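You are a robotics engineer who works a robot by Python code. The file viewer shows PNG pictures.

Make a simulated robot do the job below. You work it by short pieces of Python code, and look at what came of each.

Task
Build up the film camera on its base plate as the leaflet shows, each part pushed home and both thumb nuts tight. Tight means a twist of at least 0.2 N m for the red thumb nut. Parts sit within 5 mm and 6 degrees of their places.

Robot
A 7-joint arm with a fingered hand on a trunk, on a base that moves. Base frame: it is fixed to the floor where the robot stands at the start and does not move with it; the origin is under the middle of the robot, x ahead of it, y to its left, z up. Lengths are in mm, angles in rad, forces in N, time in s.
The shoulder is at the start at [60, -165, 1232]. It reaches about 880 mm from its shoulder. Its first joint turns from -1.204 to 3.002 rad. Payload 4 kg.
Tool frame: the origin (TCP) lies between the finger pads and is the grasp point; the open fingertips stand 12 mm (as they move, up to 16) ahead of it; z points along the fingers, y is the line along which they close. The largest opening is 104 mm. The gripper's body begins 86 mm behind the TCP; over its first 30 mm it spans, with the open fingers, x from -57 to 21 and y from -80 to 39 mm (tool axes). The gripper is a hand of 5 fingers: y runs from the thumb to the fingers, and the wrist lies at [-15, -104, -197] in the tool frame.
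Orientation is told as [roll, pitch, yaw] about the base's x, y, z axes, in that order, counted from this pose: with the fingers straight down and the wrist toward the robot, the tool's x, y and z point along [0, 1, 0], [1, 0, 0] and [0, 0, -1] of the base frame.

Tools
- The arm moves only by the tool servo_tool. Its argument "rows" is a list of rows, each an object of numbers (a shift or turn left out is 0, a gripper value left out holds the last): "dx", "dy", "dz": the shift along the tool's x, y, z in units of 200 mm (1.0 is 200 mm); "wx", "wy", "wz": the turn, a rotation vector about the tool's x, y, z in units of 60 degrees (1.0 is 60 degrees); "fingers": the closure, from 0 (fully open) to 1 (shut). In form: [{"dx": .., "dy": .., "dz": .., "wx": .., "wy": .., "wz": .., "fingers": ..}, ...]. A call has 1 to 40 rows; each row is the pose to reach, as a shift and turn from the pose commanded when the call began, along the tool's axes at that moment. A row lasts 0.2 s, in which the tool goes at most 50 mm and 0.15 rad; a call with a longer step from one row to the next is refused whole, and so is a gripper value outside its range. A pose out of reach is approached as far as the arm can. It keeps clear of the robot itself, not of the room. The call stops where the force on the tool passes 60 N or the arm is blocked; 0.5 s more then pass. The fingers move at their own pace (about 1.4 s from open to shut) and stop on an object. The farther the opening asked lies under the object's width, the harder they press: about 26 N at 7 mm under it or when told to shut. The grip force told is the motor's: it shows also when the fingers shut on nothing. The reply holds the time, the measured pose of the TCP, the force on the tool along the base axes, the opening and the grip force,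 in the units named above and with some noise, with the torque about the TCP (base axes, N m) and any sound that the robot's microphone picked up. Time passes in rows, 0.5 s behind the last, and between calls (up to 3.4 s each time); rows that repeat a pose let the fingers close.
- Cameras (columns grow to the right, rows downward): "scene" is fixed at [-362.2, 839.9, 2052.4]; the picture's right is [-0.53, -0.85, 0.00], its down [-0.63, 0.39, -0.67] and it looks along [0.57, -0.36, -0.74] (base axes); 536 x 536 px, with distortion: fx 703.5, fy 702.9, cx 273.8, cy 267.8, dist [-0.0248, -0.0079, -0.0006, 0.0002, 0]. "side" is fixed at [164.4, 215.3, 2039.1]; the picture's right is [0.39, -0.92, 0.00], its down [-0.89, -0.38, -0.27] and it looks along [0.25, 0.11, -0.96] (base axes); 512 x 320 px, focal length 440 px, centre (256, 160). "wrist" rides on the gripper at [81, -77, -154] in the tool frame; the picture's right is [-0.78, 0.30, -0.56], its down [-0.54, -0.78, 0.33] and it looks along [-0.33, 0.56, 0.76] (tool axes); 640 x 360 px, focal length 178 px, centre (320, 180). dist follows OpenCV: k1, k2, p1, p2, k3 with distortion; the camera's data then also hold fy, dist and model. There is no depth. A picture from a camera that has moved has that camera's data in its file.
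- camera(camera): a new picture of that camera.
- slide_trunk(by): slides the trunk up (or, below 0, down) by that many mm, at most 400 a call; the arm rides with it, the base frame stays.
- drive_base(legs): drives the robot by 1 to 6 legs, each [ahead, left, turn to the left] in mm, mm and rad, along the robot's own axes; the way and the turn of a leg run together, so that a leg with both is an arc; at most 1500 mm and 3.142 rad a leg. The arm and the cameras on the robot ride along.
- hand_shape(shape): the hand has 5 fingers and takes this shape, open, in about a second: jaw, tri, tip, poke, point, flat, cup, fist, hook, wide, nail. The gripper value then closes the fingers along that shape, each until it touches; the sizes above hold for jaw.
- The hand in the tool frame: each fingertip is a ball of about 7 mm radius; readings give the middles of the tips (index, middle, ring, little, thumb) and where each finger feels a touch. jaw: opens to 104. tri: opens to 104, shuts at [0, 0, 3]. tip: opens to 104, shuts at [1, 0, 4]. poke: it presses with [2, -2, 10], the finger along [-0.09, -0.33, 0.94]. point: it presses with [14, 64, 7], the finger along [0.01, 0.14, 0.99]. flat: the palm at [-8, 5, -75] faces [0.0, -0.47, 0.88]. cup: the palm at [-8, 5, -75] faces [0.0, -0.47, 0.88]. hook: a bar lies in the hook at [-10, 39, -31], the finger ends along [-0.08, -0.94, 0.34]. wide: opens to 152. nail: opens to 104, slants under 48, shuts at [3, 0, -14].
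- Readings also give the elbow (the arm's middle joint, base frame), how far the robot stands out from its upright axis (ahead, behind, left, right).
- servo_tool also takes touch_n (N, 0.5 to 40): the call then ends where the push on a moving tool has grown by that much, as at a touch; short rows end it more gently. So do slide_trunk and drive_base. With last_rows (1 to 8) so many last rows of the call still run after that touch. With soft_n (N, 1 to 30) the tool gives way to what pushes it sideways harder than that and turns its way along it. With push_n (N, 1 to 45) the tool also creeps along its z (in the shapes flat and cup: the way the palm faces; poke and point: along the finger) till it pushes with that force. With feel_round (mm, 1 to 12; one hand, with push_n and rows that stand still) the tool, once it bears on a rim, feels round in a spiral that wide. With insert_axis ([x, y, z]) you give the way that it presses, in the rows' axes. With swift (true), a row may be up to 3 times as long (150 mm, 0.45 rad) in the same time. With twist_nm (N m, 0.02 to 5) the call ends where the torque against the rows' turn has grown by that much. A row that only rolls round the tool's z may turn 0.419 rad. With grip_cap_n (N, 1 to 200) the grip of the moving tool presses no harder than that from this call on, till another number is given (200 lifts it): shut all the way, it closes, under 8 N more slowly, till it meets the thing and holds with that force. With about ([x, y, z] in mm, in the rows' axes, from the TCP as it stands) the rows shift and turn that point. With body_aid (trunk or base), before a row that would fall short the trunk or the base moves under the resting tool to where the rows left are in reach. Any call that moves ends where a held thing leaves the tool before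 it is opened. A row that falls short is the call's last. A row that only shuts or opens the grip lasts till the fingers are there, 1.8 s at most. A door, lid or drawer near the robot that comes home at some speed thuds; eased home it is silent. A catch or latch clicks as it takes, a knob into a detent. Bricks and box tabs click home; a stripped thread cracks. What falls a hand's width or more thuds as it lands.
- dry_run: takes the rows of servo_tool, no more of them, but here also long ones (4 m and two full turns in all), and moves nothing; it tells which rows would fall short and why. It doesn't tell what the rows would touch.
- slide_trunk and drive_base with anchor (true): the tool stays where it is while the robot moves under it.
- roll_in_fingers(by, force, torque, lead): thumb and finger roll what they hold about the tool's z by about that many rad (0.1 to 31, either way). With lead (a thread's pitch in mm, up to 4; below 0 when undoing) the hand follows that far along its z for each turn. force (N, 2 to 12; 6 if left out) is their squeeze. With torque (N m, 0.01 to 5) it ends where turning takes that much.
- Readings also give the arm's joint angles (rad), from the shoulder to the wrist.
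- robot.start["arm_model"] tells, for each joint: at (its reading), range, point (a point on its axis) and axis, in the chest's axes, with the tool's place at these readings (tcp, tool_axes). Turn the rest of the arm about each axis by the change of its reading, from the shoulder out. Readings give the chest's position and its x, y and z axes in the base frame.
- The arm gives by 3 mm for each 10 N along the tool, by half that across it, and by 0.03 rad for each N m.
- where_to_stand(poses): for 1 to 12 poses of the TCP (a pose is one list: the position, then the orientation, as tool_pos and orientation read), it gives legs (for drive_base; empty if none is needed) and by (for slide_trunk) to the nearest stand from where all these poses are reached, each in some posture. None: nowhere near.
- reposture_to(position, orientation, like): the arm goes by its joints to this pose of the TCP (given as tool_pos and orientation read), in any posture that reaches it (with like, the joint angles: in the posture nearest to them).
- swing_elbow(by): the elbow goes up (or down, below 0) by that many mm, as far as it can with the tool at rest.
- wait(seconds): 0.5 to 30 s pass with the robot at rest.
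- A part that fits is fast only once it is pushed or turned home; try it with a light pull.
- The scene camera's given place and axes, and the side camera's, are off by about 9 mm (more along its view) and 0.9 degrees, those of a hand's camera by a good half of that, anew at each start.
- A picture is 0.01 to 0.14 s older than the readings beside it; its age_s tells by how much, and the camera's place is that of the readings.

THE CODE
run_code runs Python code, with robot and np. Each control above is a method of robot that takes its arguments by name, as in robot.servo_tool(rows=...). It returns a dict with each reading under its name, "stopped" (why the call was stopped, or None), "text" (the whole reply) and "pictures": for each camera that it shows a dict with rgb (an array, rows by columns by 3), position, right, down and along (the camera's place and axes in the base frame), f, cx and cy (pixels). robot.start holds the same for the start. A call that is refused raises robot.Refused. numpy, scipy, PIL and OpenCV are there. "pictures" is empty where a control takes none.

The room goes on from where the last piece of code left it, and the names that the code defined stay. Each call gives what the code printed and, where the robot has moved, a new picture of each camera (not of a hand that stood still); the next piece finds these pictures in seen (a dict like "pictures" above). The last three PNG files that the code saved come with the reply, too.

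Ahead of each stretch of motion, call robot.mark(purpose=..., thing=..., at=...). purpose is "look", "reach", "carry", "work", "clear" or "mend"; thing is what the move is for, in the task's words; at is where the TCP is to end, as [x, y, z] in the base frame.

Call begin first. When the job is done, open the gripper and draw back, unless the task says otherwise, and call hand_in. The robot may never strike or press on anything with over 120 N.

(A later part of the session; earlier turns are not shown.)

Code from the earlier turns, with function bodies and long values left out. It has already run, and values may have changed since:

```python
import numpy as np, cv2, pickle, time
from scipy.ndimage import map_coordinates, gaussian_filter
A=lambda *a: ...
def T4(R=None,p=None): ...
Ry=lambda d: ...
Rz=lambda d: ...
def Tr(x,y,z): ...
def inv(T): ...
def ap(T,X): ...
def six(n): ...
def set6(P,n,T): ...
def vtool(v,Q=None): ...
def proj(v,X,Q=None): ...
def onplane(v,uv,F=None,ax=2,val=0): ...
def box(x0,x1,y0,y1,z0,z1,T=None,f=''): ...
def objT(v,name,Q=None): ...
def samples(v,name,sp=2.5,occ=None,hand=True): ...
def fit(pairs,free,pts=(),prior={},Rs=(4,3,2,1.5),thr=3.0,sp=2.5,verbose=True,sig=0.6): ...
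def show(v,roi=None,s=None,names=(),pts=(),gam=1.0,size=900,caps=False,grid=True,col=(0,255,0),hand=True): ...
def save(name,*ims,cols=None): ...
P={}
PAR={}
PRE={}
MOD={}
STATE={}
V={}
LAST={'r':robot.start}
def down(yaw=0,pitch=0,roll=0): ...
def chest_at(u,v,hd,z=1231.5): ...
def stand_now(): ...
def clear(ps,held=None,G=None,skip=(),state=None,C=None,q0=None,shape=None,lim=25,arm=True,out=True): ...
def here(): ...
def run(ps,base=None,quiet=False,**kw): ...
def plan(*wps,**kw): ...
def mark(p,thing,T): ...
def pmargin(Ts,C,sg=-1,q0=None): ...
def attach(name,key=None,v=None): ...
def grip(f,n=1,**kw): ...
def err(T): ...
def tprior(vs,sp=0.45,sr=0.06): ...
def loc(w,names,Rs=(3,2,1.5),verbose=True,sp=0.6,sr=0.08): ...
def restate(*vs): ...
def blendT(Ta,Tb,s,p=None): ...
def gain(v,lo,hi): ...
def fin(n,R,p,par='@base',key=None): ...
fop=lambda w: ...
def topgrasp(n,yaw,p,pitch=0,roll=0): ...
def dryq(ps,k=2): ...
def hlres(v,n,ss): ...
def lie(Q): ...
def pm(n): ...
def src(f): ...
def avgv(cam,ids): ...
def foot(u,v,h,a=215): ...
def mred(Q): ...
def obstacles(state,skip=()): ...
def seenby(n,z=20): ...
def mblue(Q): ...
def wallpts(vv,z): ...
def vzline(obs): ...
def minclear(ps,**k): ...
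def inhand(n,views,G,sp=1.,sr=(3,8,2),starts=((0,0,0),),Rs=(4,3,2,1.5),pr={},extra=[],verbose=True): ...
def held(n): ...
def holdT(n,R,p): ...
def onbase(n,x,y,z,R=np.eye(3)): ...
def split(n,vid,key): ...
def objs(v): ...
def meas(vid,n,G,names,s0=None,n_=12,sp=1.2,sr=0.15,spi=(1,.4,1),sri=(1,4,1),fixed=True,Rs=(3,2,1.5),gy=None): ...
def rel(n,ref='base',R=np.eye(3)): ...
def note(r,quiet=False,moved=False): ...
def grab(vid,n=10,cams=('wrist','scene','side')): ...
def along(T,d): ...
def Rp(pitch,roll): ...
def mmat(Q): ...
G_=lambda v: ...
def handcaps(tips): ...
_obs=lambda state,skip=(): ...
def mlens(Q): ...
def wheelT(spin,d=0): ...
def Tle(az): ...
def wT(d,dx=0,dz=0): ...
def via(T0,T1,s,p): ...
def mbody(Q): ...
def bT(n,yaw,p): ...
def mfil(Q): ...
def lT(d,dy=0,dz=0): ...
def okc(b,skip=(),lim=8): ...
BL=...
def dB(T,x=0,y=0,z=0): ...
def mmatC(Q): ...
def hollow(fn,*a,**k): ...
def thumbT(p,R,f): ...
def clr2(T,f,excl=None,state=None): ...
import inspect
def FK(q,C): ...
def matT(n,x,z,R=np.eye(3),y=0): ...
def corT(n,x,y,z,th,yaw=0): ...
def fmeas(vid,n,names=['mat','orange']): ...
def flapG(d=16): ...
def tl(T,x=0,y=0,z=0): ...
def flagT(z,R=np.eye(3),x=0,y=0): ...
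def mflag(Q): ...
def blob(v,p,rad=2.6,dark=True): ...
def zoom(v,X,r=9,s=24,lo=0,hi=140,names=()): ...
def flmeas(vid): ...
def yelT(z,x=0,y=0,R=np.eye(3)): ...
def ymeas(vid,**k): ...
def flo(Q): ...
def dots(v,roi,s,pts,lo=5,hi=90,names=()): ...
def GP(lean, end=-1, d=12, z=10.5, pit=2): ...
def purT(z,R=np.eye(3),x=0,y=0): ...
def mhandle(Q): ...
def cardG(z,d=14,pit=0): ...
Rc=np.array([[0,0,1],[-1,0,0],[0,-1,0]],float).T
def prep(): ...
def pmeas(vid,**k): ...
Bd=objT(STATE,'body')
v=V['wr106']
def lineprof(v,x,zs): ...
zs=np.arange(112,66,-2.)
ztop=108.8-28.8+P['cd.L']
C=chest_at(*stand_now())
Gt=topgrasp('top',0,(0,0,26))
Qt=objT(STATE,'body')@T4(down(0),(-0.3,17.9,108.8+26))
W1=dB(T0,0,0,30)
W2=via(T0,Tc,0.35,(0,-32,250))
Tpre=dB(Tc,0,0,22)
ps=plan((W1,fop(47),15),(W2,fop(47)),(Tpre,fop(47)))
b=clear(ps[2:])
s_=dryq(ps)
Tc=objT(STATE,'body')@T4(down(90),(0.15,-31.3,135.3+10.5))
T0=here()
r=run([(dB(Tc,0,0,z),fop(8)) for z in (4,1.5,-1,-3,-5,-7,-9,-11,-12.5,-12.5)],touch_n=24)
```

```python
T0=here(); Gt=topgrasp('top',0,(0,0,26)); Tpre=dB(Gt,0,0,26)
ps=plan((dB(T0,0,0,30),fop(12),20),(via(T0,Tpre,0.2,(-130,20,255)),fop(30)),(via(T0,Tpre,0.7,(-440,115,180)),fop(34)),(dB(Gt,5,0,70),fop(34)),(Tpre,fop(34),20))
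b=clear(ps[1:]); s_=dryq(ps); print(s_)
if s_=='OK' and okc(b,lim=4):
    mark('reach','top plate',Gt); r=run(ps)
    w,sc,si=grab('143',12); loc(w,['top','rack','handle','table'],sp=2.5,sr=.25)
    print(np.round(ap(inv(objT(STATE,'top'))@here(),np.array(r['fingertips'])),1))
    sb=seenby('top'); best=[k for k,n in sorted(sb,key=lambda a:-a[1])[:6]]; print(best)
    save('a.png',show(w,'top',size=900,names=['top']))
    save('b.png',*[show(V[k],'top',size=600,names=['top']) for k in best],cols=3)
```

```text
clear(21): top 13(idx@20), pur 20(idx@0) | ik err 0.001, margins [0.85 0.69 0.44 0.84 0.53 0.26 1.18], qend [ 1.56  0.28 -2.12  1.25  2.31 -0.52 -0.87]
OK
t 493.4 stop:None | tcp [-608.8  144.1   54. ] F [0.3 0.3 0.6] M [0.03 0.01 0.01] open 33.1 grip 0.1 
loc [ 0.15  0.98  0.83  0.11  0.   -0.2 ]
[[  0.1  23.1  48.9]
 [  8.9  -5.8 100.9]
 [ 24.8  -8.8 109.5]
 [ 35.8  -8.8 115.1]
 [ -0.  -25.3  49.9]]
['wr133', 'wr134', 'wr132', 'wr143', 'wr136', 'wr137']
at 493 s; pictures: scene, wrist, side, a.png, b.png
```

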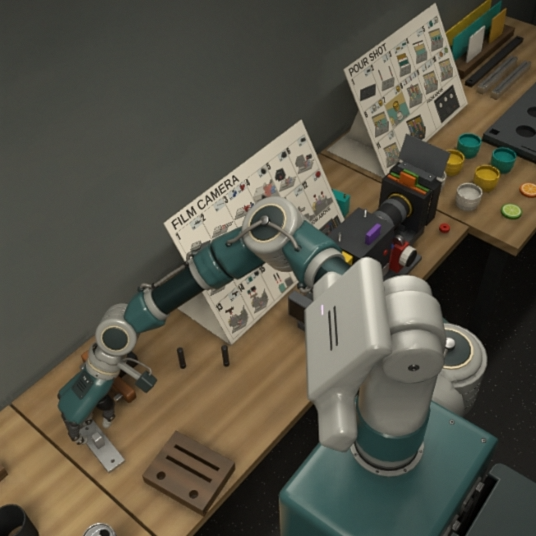

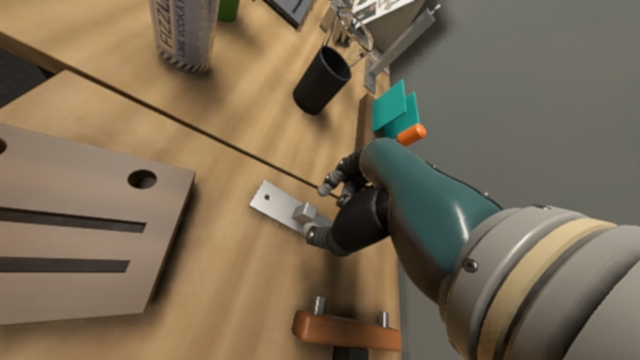

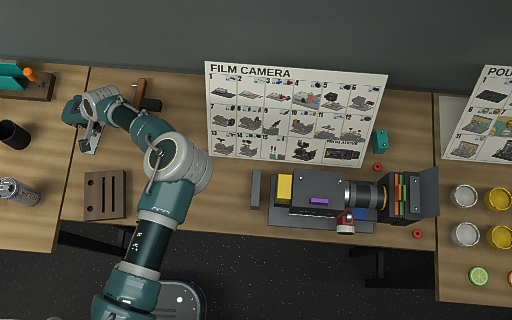

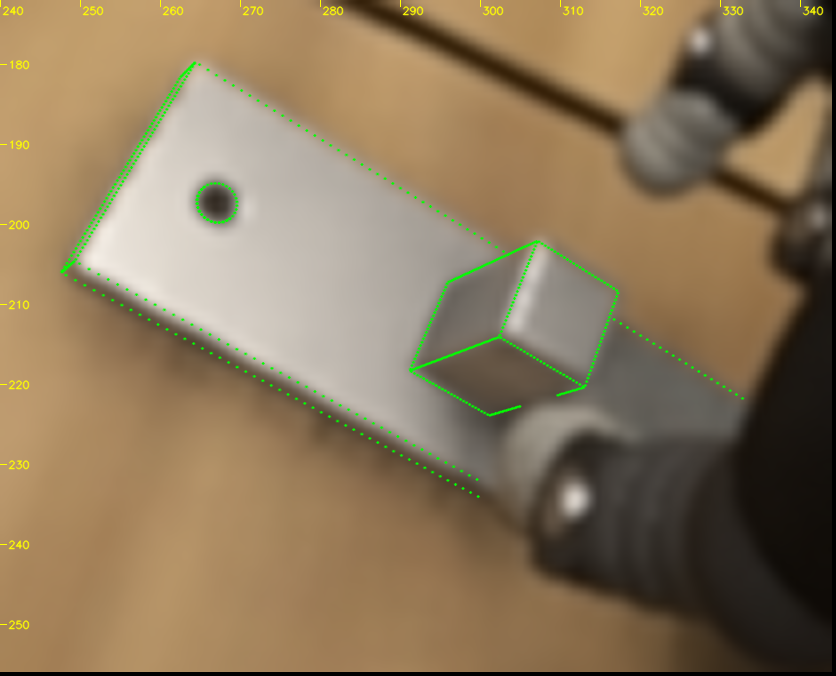

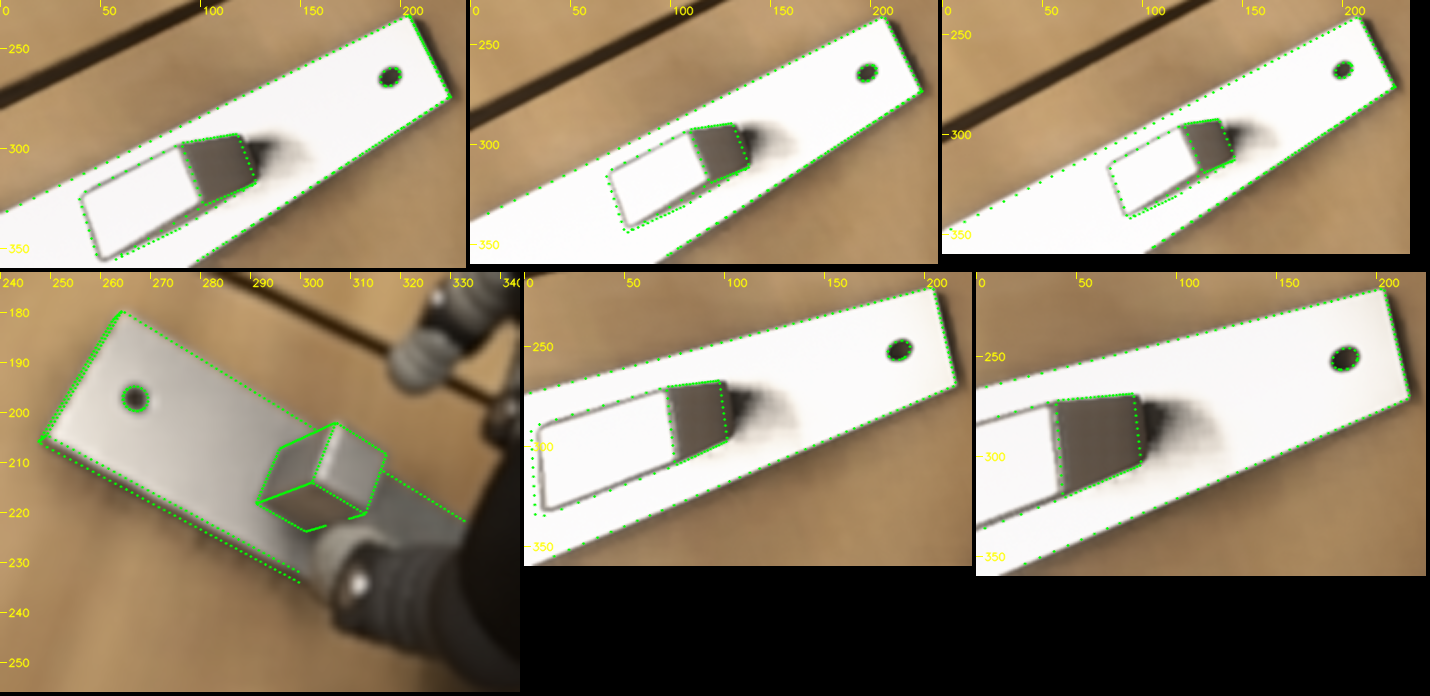

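```python
Gt=topgrasp('top',0,(0.3,0.5,24.5)); T0=here()
r=run([(blendT(T0,Gt,s),fop(o)) for s,o in ((0.17,32),(0.34,30),(0.51,28),(0.68,27),(0.85,26),(1,26))],touch_n=3); assert r['stopped'] is None
w,sc,si=grab('144',8); loc(w,['top','rack','handle'],sp=1,sr=.1); print(np.round(ap(inv(objT(STATE,'top'))@here(),np.array(r['fingertips'])),1)[[0,4]])
r=grip(1,3,grip_cap_n=18); print(r['fingertips'])
attach('top'); 
def topT(z,x=0,y=0,R=np.eye(3)): return objT(STATE,'body')@T4(R,(-0.3+x,17.9+y,108.8+z))@inv(held('top'))
w,sc,si=meas('145','top',held('top').copy(),['rack','handle','table'],spi=(1,1,1),sri=(1,1,3),fixed=False)
T0=here(); Ta=topT(19.4+12)
mark('carry','top plate',topT(0))
ps=plan((dB(T0,0,0,15),None,12),(dB(T0,5,0,75),None),(via(T0,Ta,0.35,(-430,110,205)),None),(via(T0,Ta,0.85,(-150,45,268)),None),(dB(Ta,-15,2,20),None),(Ta,None,12),vmax=38)
b=clear(ps[2:],held='top'); s_=dryq(ps); print(s_)
def tmeas(vid,**k):
    kk=dict(spi=(.6,.6,.6),sri=(1.5,2,2),n_=14); kk.update(k)
    w,sc,si=meas(vid,'top',held('top').copy(),BL+['mat','yel','orange','flag','pur'],**kk); D=rel('top','body')
    print('holes-studs',ap(D,A(-45.1,0,0))-A(-45.2,17.9,128.2),ap(D,A(45.1,0,0))-A(44.6,17.9,128.2))
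    save('a.png',show(gain(w,0,200),(235,150,365,270),s=6,names=['top','body']))
    save('b.png',show(gain(sc,0,200),'top',size=700,names=['top','body']),show(gain(si,0,200),'top',size=700,names=['top','body']))
    return w,sc,si
if s_=='OK' and okc(b,lim=5):
    r=run(ps+[ps[-1]]); w,sc,si=tmeas('146',sp=2.5,sr=.25)
```

```text
t 494.9 stop:None | tcp [-611.5  145.2   24.2] F [0.8 1.8 0.1] M [ 0.01  0.01 -0.01] open 28.5 grip 0.1 
loc [-0.44  0.9  -0.47  0.02 -0.05 -0.  ]
[[  0.7  20.4  21.6]
 [  1.4 -19.7  22.7]]
t 496.9 stop:None | tcp [-611.7  145.6   25.4] F [ 0.   0.4 -0.4] M [0.02 0.03 0.  ] open 12.6 grip 18.6 {'mean force': [-0.08, 0.03, 0.16], 'touch': [[4.9, 7.3, 3.5], None, None, None, [0.7, -7.5, 2.1]]}
[[5.5, 9.9, 4.3], [-9.2, -4.4, -56.8], [-24.3, -5.9, -64.2], [-35.3, -7.4, -68.6], [0.5, -12.6, 1.6]]
loc [-0.32  0.32  0.21 -0.01  0.01 -0.06] inhand [ 1.38  0.59  0.07  1.23  0.01 -9.31]
clear(22): body* 12(HELD@21) | ik err 0.002, margins [0.62 0.7  0.29 0.45 0.55 0.81 2.18], qend [ 2.34  1.87 -2.1   1.77  1.31 -1.15  0.15]
OK
t 502.6 stop:None | tcp [  0.8  12.2 236.4] F [ 0.  -0.2 -1.4] M [0.02 0.   0.05] open 11.2 grip 18.3 {'touch': [[1.9, 8.5, 3.9], None, None, None, [2.3, -7.5, 3.6]]}
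loc [-1.07 -0.55 -0.15  0.14  0.19 -0.22] inhand [ 0.05 -0.12 -0.13  1.01  0.33 -2.27]
top in body [ -1.64  13.89 142.24] [-1.13  0.34  2.43]
holes-studs [-1.5  -5.92 14.33] [-1.18 -2.1  13.75]
at 503 s; pictures: scene, wrist, side, a.png, b.png
```

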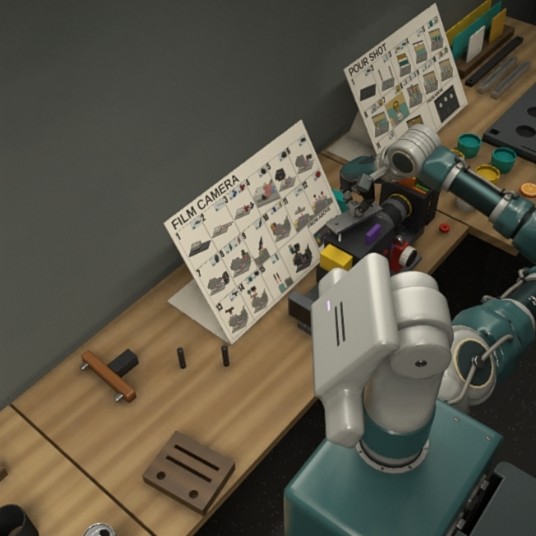

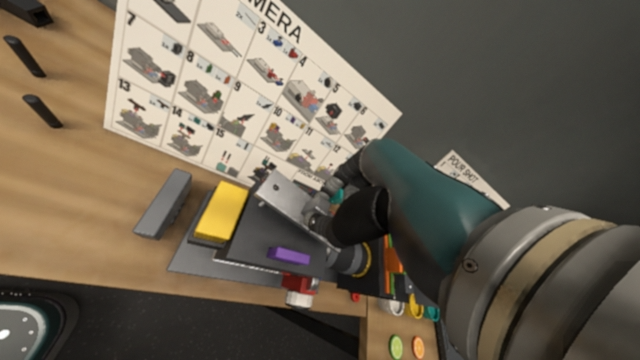

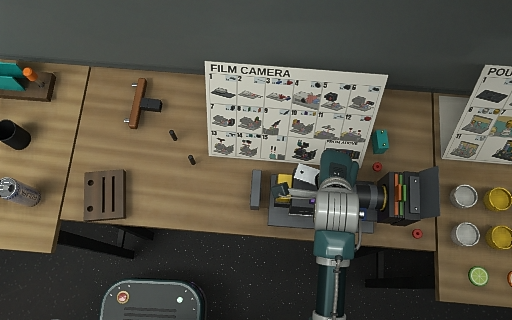

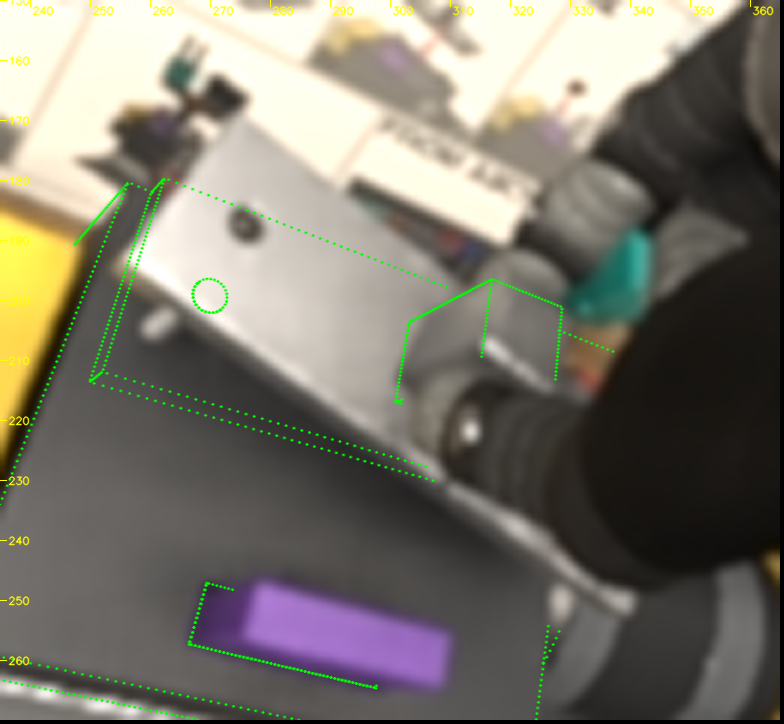

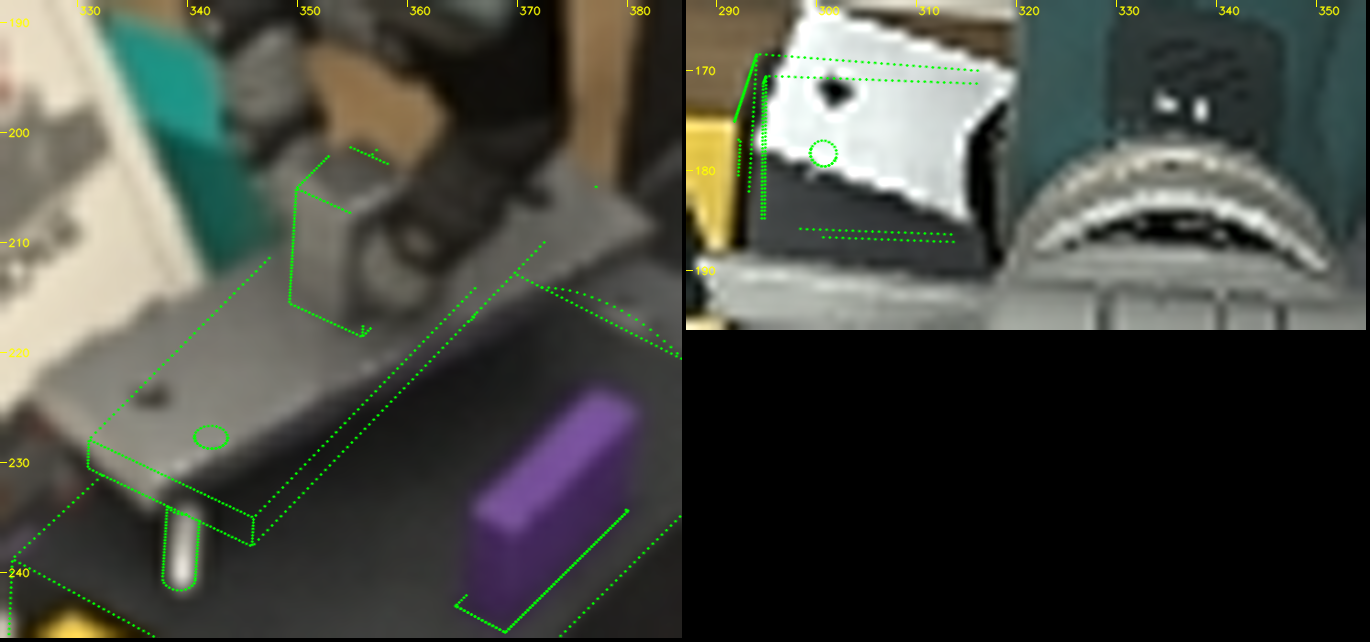

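```python
r=grip(1,3,grip_cap_n=8); print(r['fingertips'])
Gt0=inv(T4(down(0),(0.3,0.5,24.5)))
def tmeas(vid,starts=(0,),**k):
    w,sc,si=grab(vid,14); key='topH'+vid; G=held('top').copy(); PAR[key]='tool'; PRE[key]=G; STATE['top']=key; set6(P,key,np.eye(4)); restate(w,sc,si)
    t=tprior([w],k.get('sp',1.2),k.get('sr',.15)); fit([(w,BL+['mat','yel','orange','flag','pur'])],list(t),prior=t,Rs=(2,1.5),sp=1.8,verbose=False); LAST['T']=vtool(w)
    res=[]
    for s0 in starts:
        set6(P,key,T4(Rz(s0),(0,0,0))); pr={kk:(P[kk],s) for kk,s in zip(six(key),(1.2,1,.7,1.5,2,4))}
        fit([(w,['top']),(sc,['top']),(si,['top'])],list(pr),prior=pr,Rs=(3,2,1.5,1.2),sp=1.2,verbose=False)
        res.append((sum((s['w']*np.exp(-(s['off']/0.5)**2)).sum() for s in fit.SS),{kk:P[kk] for kk in pr}))
    b=max(res,key=lambda a:a[0]); P.update(b[1]); print('scores',[round(a[0]) for a in res],'inhand',A(*b[1].values()))
    D=rel('top','body'); print('holes-studs',ap(D,A(-45.1,0,0))-A(-45.2,17.9,128.2),ap(D,A(45.1,0,0))-A(44.6,17.9,128.2))
    save('a.png',show(gain(w,0,220),(235,150,365,270),s=6,names=['top','body']))
    save('b.png',show(gain(sc,0,200),'top',size=700,names=['top','body']),show(gain(si,0,220),'top',size=700,names=['top','body']))
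    return w,sc,si
w,sc,si=tmeas('147',starts=(5,10,14,18,22))
```

```text
t 503.7 stop:None | tcp [  2.1  11.2 236.6] F [-0.1  0.6 -0.7] M [ 0.02 -0.03  0.02] open 12.9 grip 8.3 {'mean force': [0.02, -0.01, -1.27], 'touch': [[0.8, 7.3, 3.6], None, None, None, [0.8, -9.1, 2.7]]}
[[1.4, 11.7, 4.3], [-8.1, -2.8, -58.6], [-25.0, -3.9, -65.8], [-37.3, -6.0, -69.9], [0.9, -14.0, 2.7]]
scores [183, 190, 192, 194, 194] inhand [-2.1  -0.1   0.35 -1.42  0.87 14.58]
top in body [ -0.19  14.93 142.03] [  0.54   1.38 -12.12]
holes-studs [ 0.92  6.49 14.95] [ -0.71 -12.43  12.71]
at 504 s; pictures: scene, wrist, side, a.png, b.png
```

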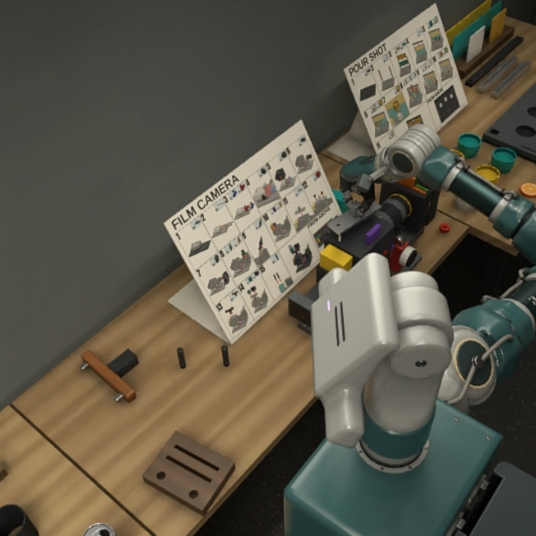

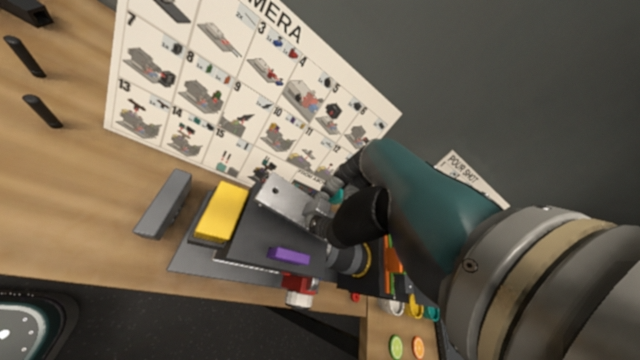

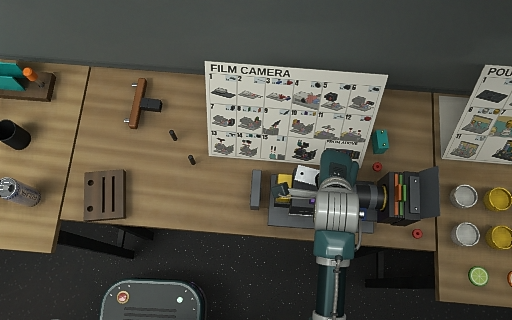

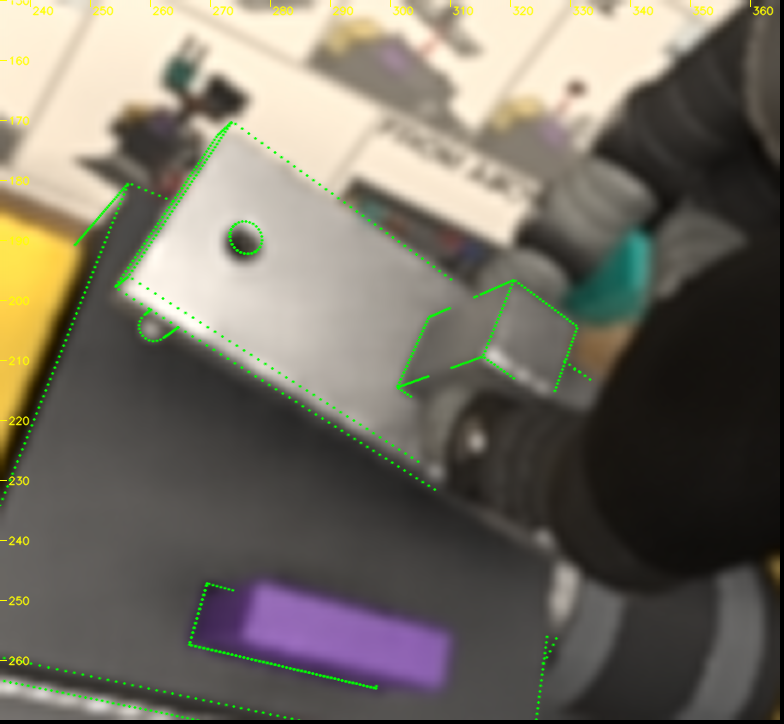

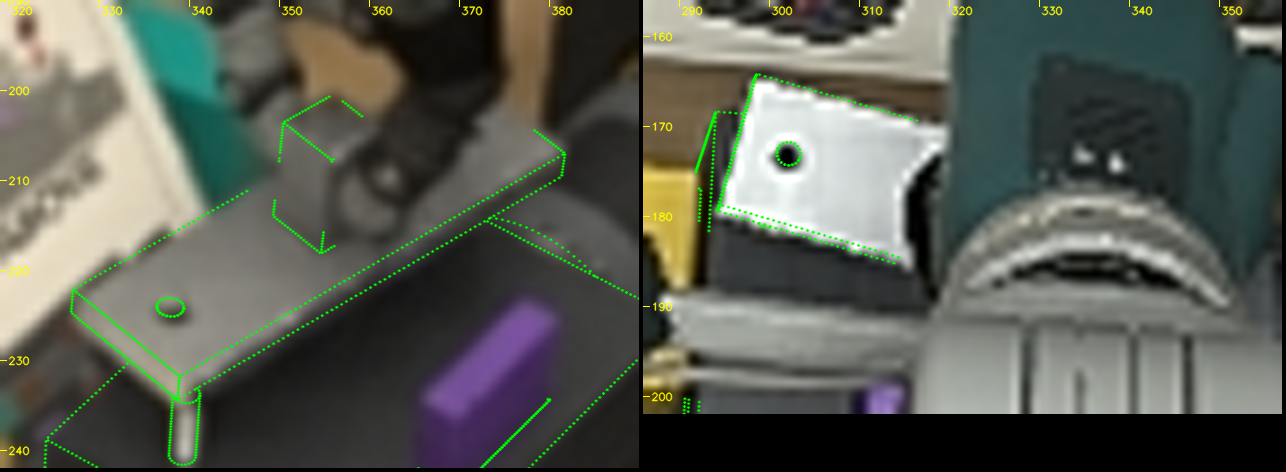

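```python
T0=here(); Ta=topT(19.4+5.5)
r=run([(blendT(T0,Ta,s),None) for s in (0.1,0.3,0.52,0.74,0.9,0.98,1,1)],touch_n=2)
w,sc,si=tmeas('148',starts=(-2,0,2))
```

```text
t 505.7 stop:None | tcp [  0.9  15.1 229.4] F [-0.2  0.1 -1.2] M [ 0.03  0.04 -0.01] open 11.9 grip 8.4 {'touch': [[1.9, 8.0, 3.6], None, None, None, [0.9, -7.3, 2.6]]}
scores [208, 208, 209] inhand [-0.3   1.1   0.77 -0.18 -1.47 -0.61]
top in body [  1.03  19.54 133.89] [ 0.45 -1.38  0.44]
holes-studs [1.14 1.3  4.6 ] [1.51 1.98 6.77]
at 506 s; pictures: scene, wrist, side, a.png, b.png
```

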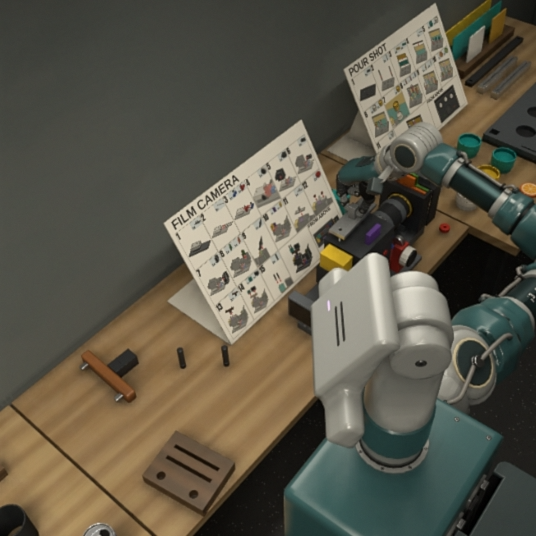

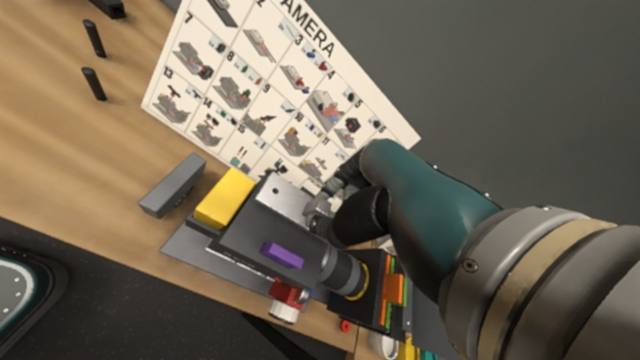

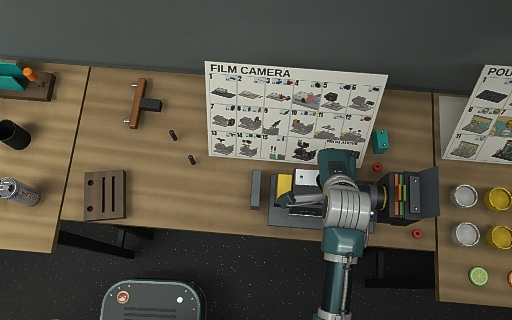

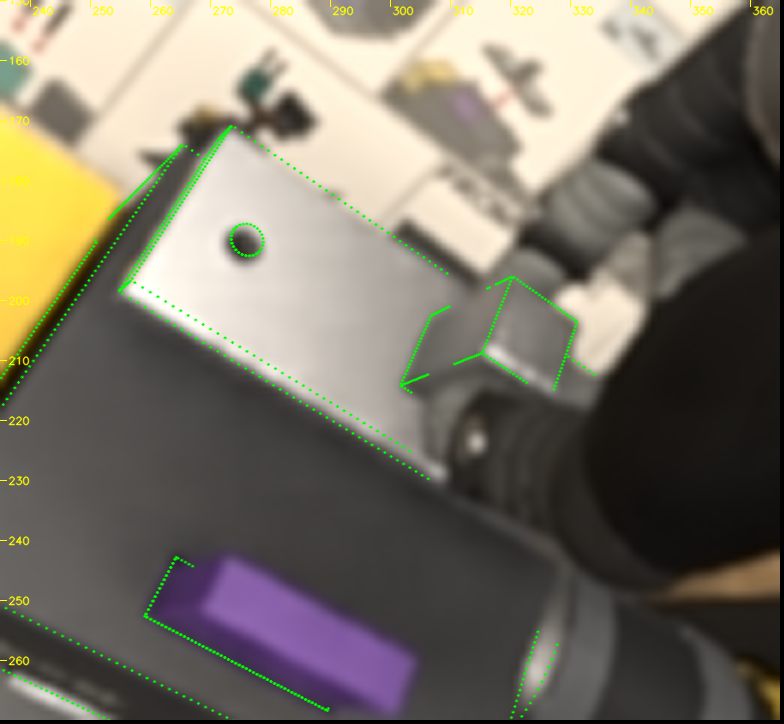

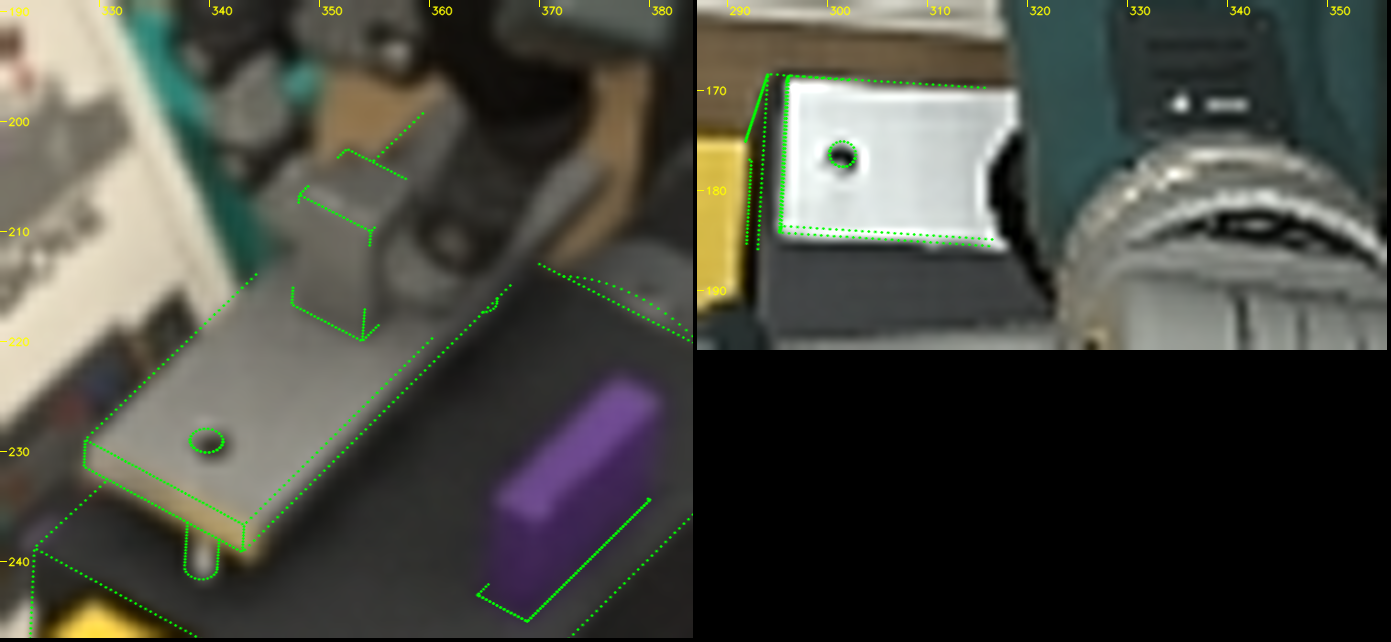

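```python
mtop0=MOD['top']; print([(k,f) for k,M,h,f in mtop0(P)], {k:round(v,2) for k,v in P.items() if k.startswith('t.') or k.startswith('tp')})
s_=samples(w,'top'); print({k:np.shape(a) for k,a in s_.items()})
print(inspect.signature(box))
def mtopS(Q): return [(k,M,h,'s' if i==0 else f) for i,(k,M,h,f) in enumerate(mtop0(Q))]
MOD['top']=mtopS
s_=samples(w,'top'); print({k:np.shape(a) for k,a in s_.items()})
key=STATE['top']; pr={kk:(P[kk],s) for kk,s in zip(six(key),(1.2,1.2,.7,1.5,2,4))}
fit([(w,['top']),(sc,['top']),(si,['top'])],list(pr),prior=pr,Rs=(2,1.5,1.2),sp=1.0,verbose=False)
D=rel('top','body'); print('holes-studs',ap(D,A(-45.1,0,0))-A(-45.2,17.9,128.2),ap(D,A(45.1,0,0))-A(44.6,17.9,128.2))
save('a.png',show(w,(245,162,345,255),s=9,names=['top']))
save('b.png',show(gain(sc,0,200),'top',size=700,names=['top']),show(si,(288,162,325,192),s=22,names=['top']))
```

```text
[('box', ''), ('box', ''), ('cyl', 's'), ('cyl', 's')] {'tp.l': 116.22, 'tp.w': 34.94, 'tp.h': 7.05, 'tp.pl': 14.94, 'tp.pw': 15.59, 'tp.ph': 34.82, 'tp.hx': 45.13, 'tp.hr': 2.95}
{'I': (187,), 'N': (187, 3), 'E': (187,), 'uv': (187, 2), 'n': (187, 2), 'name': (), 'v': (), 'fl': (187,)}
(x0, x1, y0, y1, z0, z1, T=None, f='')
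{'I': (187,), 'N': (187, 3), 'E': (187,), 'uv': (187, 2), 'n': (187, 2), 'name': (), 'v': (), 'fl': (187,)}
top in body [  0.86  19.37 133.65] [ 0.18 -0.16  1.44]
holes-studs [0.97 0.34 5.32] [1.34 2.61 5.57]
at 506 s; pictures: a.png, b.png
```

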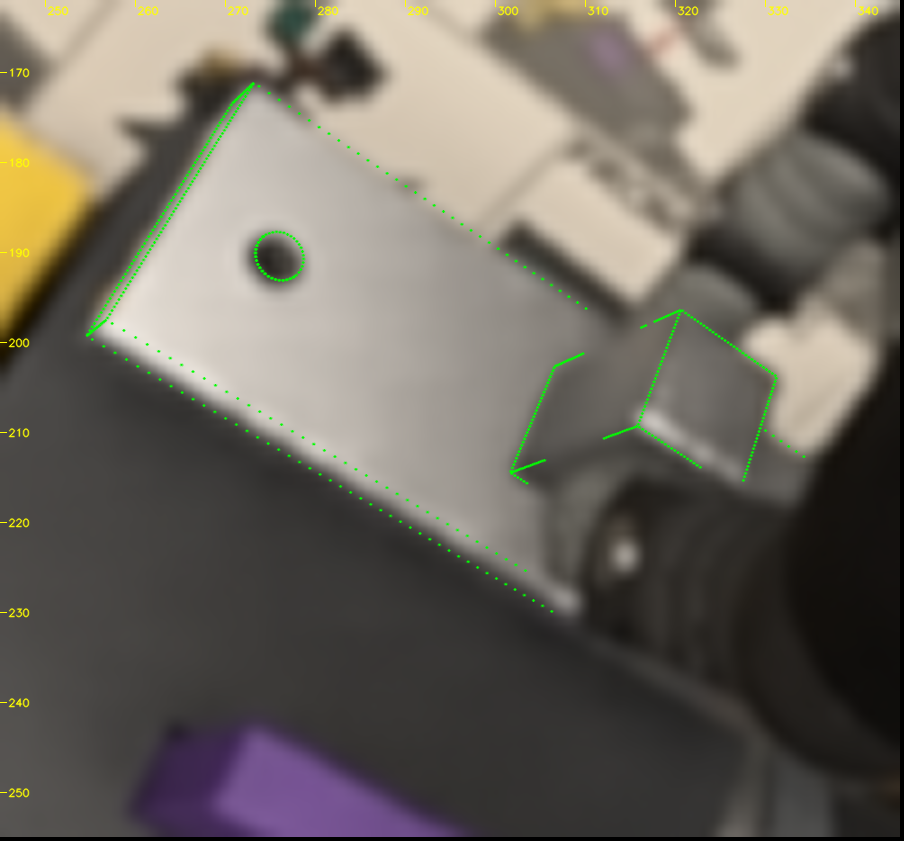

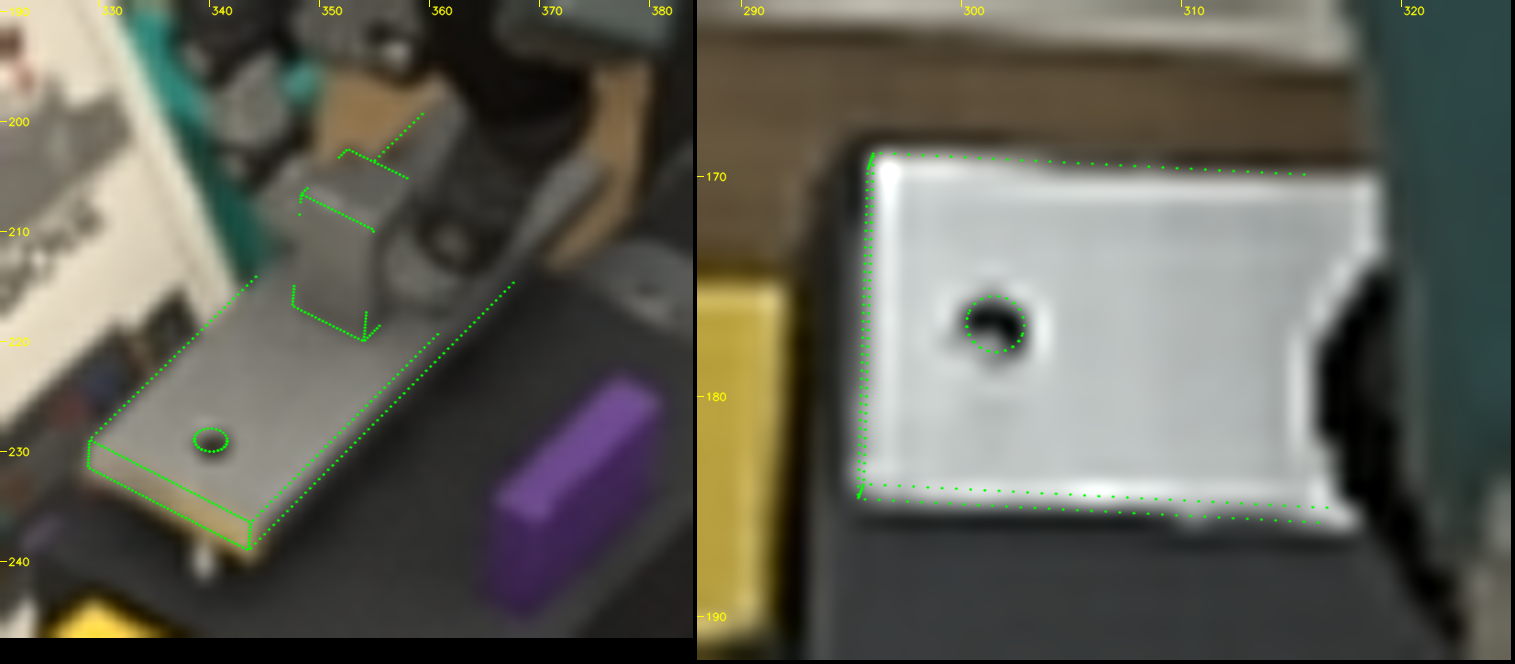

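```python
MOD['top']=mtop0
def topL(z,th,x=0,y=0,yaw=0):
    "rear hole's lower rim at height z over the stud's tip; front end raised by th"
    return objT(STATE,'body')@T4(Rz(yaw)@Ry(-th),(-45.3+x,17.9+y,128.2+z))@Tr(45.1,0,0)@inv(held('top'))
T0=here(); Ta=topL(2.5,2.2,x=0.3)
ps=[(blendT(T0,Ta,0.6),None),(Ta,None)]+[(topL(z,2.2,x=0.3),None) for z in (1.5,0.4,-0.7,-1.8,-2.8,-3.6)]
r=run(ps,touch_n=1.5); err(ps[-1][0])
w,sc,si=tmeas('149',starts=(-1,1))
```

```text
t 507.9 stop:stopped in row 8: the force on the tool changed by as much as was asked; the commanded pose now lies on the row's line, as far along as the tool got | tcp [ -0.4  13.5 225.5] F [-0.1 -1.3 -0.3] M [-0.03  0.02  0.02] open 12.0 grip 7.4 {'touch': [[1.0, 7.7, 3.9], None, None, None, [0.4, -7.9, 3.1]], 'stopped in row 8': "the force on the tool changed by as much as was asked; the commanded pose now lies on the row's line, as far along as the tool got"}
err tool axes [-0.21 -0.32 -3.6 ] [ 0.16  0.06 -0.02]
scores [192, 189] inhand [ 0.13 -0.08 -0.28 -1.06  2.18 -2.69]
top in body [ -1.24  17.73 129.72] [0.73 0.02 2.67]
holes-studs [-1.09 -2.28  1.52] [-0.79  1.93  1.52]
at 508 s; pictures: scene, wrist, side, a.png, b.png
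```

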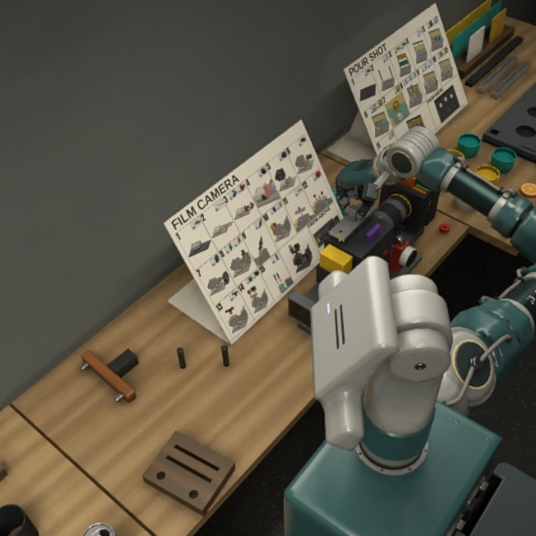

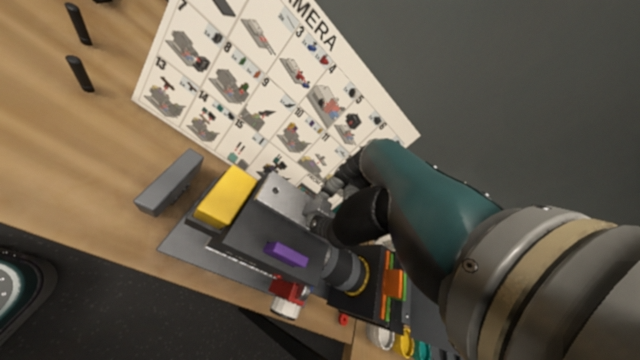

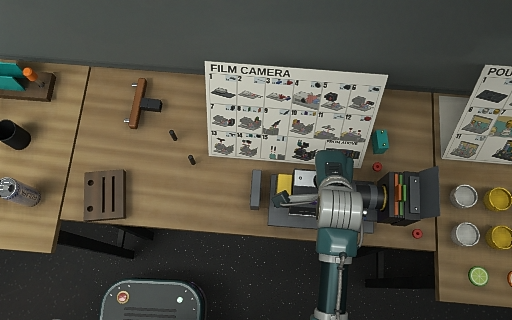

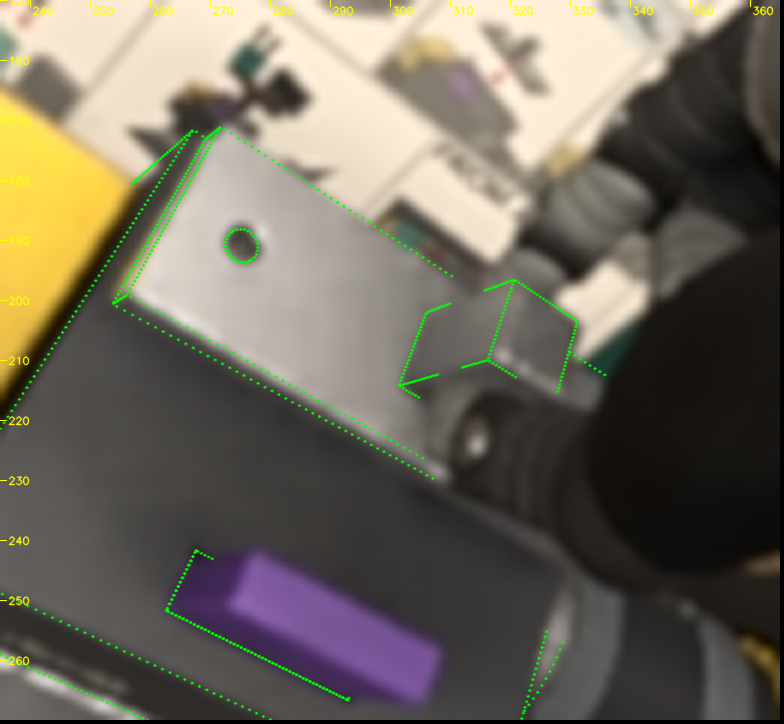

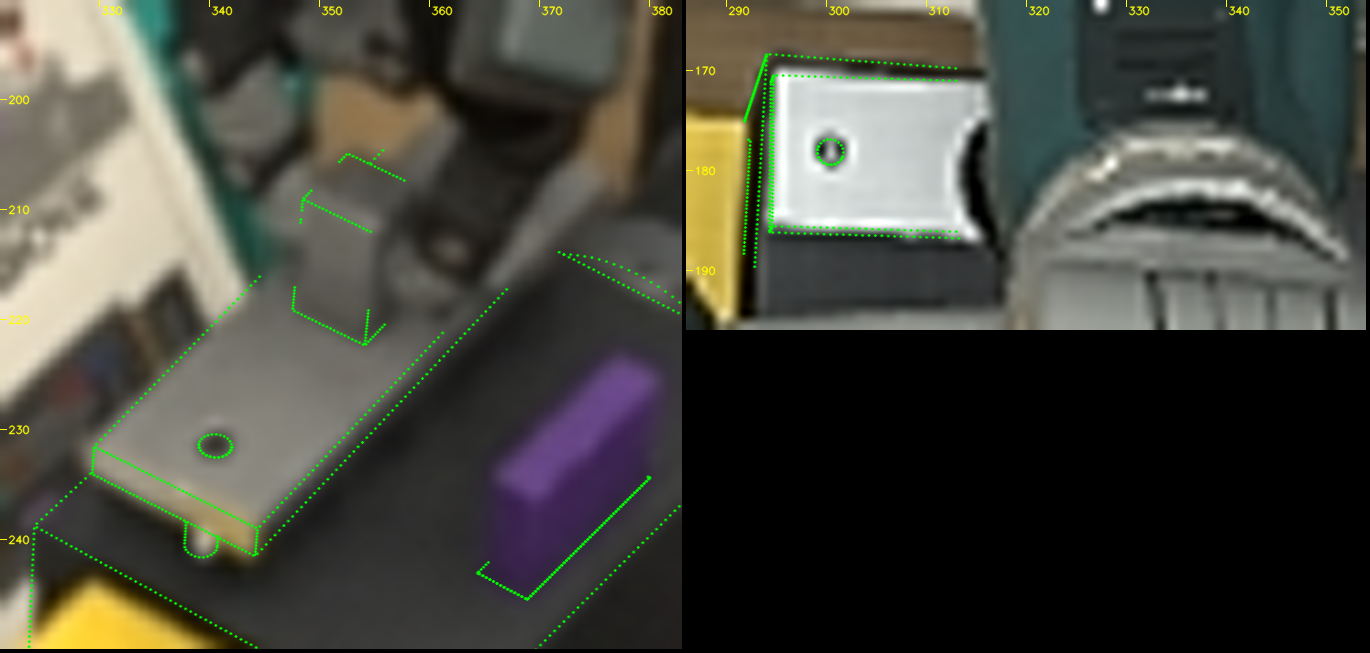

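```python
print({k:round(v,2) for k,v in P.items() if k.startswith('b.') or k.startswith('bd.')})
Bd=objT(STATE,'body')
ims=[]
for k in ('wr106','wr112','wr99','wr117','wr139','si113','sc113'):
    for x in (-45.2,44.6):
        v=V[k]; c=proj(v,ap(Bd,A(x,17.9,120))); r_=14 if k[:2]=='wr' else 7
        if r_<c[0]<v['img'].shape[1]-r_ and r_<c[1]<v['img'].shape[0]-r_: ims.append(show(v,(int(c[0])-r_,int(c[1])-r_,int(c[0])+r_,int(c[1])+r_),s=140//r_,names=['body']))
save('a.png',*ims,cols=6)
```

```text
{'b.x0': -108.37, 'b.x1': 167.66, 'b.w': 69.23, 'b.t': 11.42, 'b.bl': 59.95, 'b.bw': 45.89, 'b.z0': 38.0, 'b.h': 67.47, 'b.p1': -39.9, 'b.p2': 29.97, 'b.ph': 11.31, 'b.pr': 3.69, 'b.hy': 30.03, 'b.hz': 52.59, 'b.hr': 7.44}
at 508 s; pictures: a.png
```

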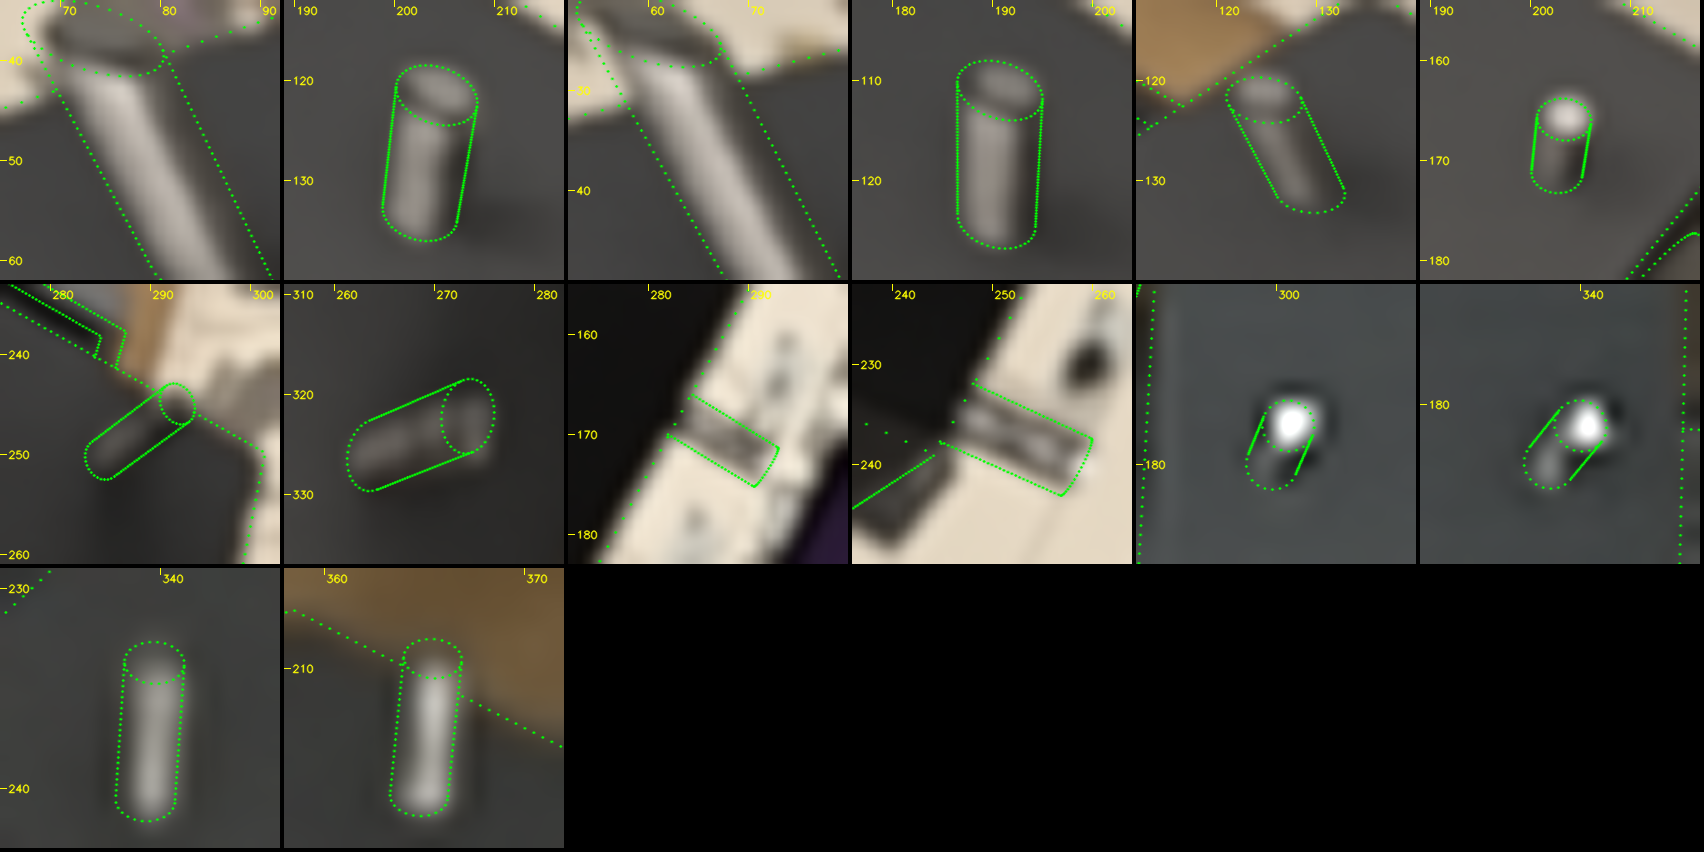

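```python
P['c.sr']=2.6; P['c.s1']=-45.1; P['c.s2']=44.9
T0=here()
ps=[(dB(T0,a,b,0),None) for a,b in ((0,0),(0.2,0.4),(0.45,0.9),(0.7,1.4),(0.95,1.9),(1.1,2.3),(1.1,2.3))]
r=run(ps,push_n=1.5); print(inv(T0)@here()[:,3])
w,sc,si=tmeas('150b',starts=(-1.5,1.5))
```

```text
t 509.7 stop:None | tcp [  0.4  16.  223.5] F [ 0.8 -0.1 -1.6] M [-0.02 -0.02 -0.01] open 11.9 grip 8.4 {'touch': [[1.2, 8.2, 4.1], None, None, None, [-0.2, -8.4, 3.2]]}
[-0.95  2.51  1.58  1.  ]
scores [195, 196] inhand [-0.04  0.33  0.13  0.43 -1.59 -0.92]
top in body [  0.6   20.76 128.32] [ 0.24 -1.59  3.58]
holes-studs [ 0.8   0.05 -1.13] [0.99 5.67 1.37]
at 510 s; pictures: scene, wrist, side, a.png, b.png
```

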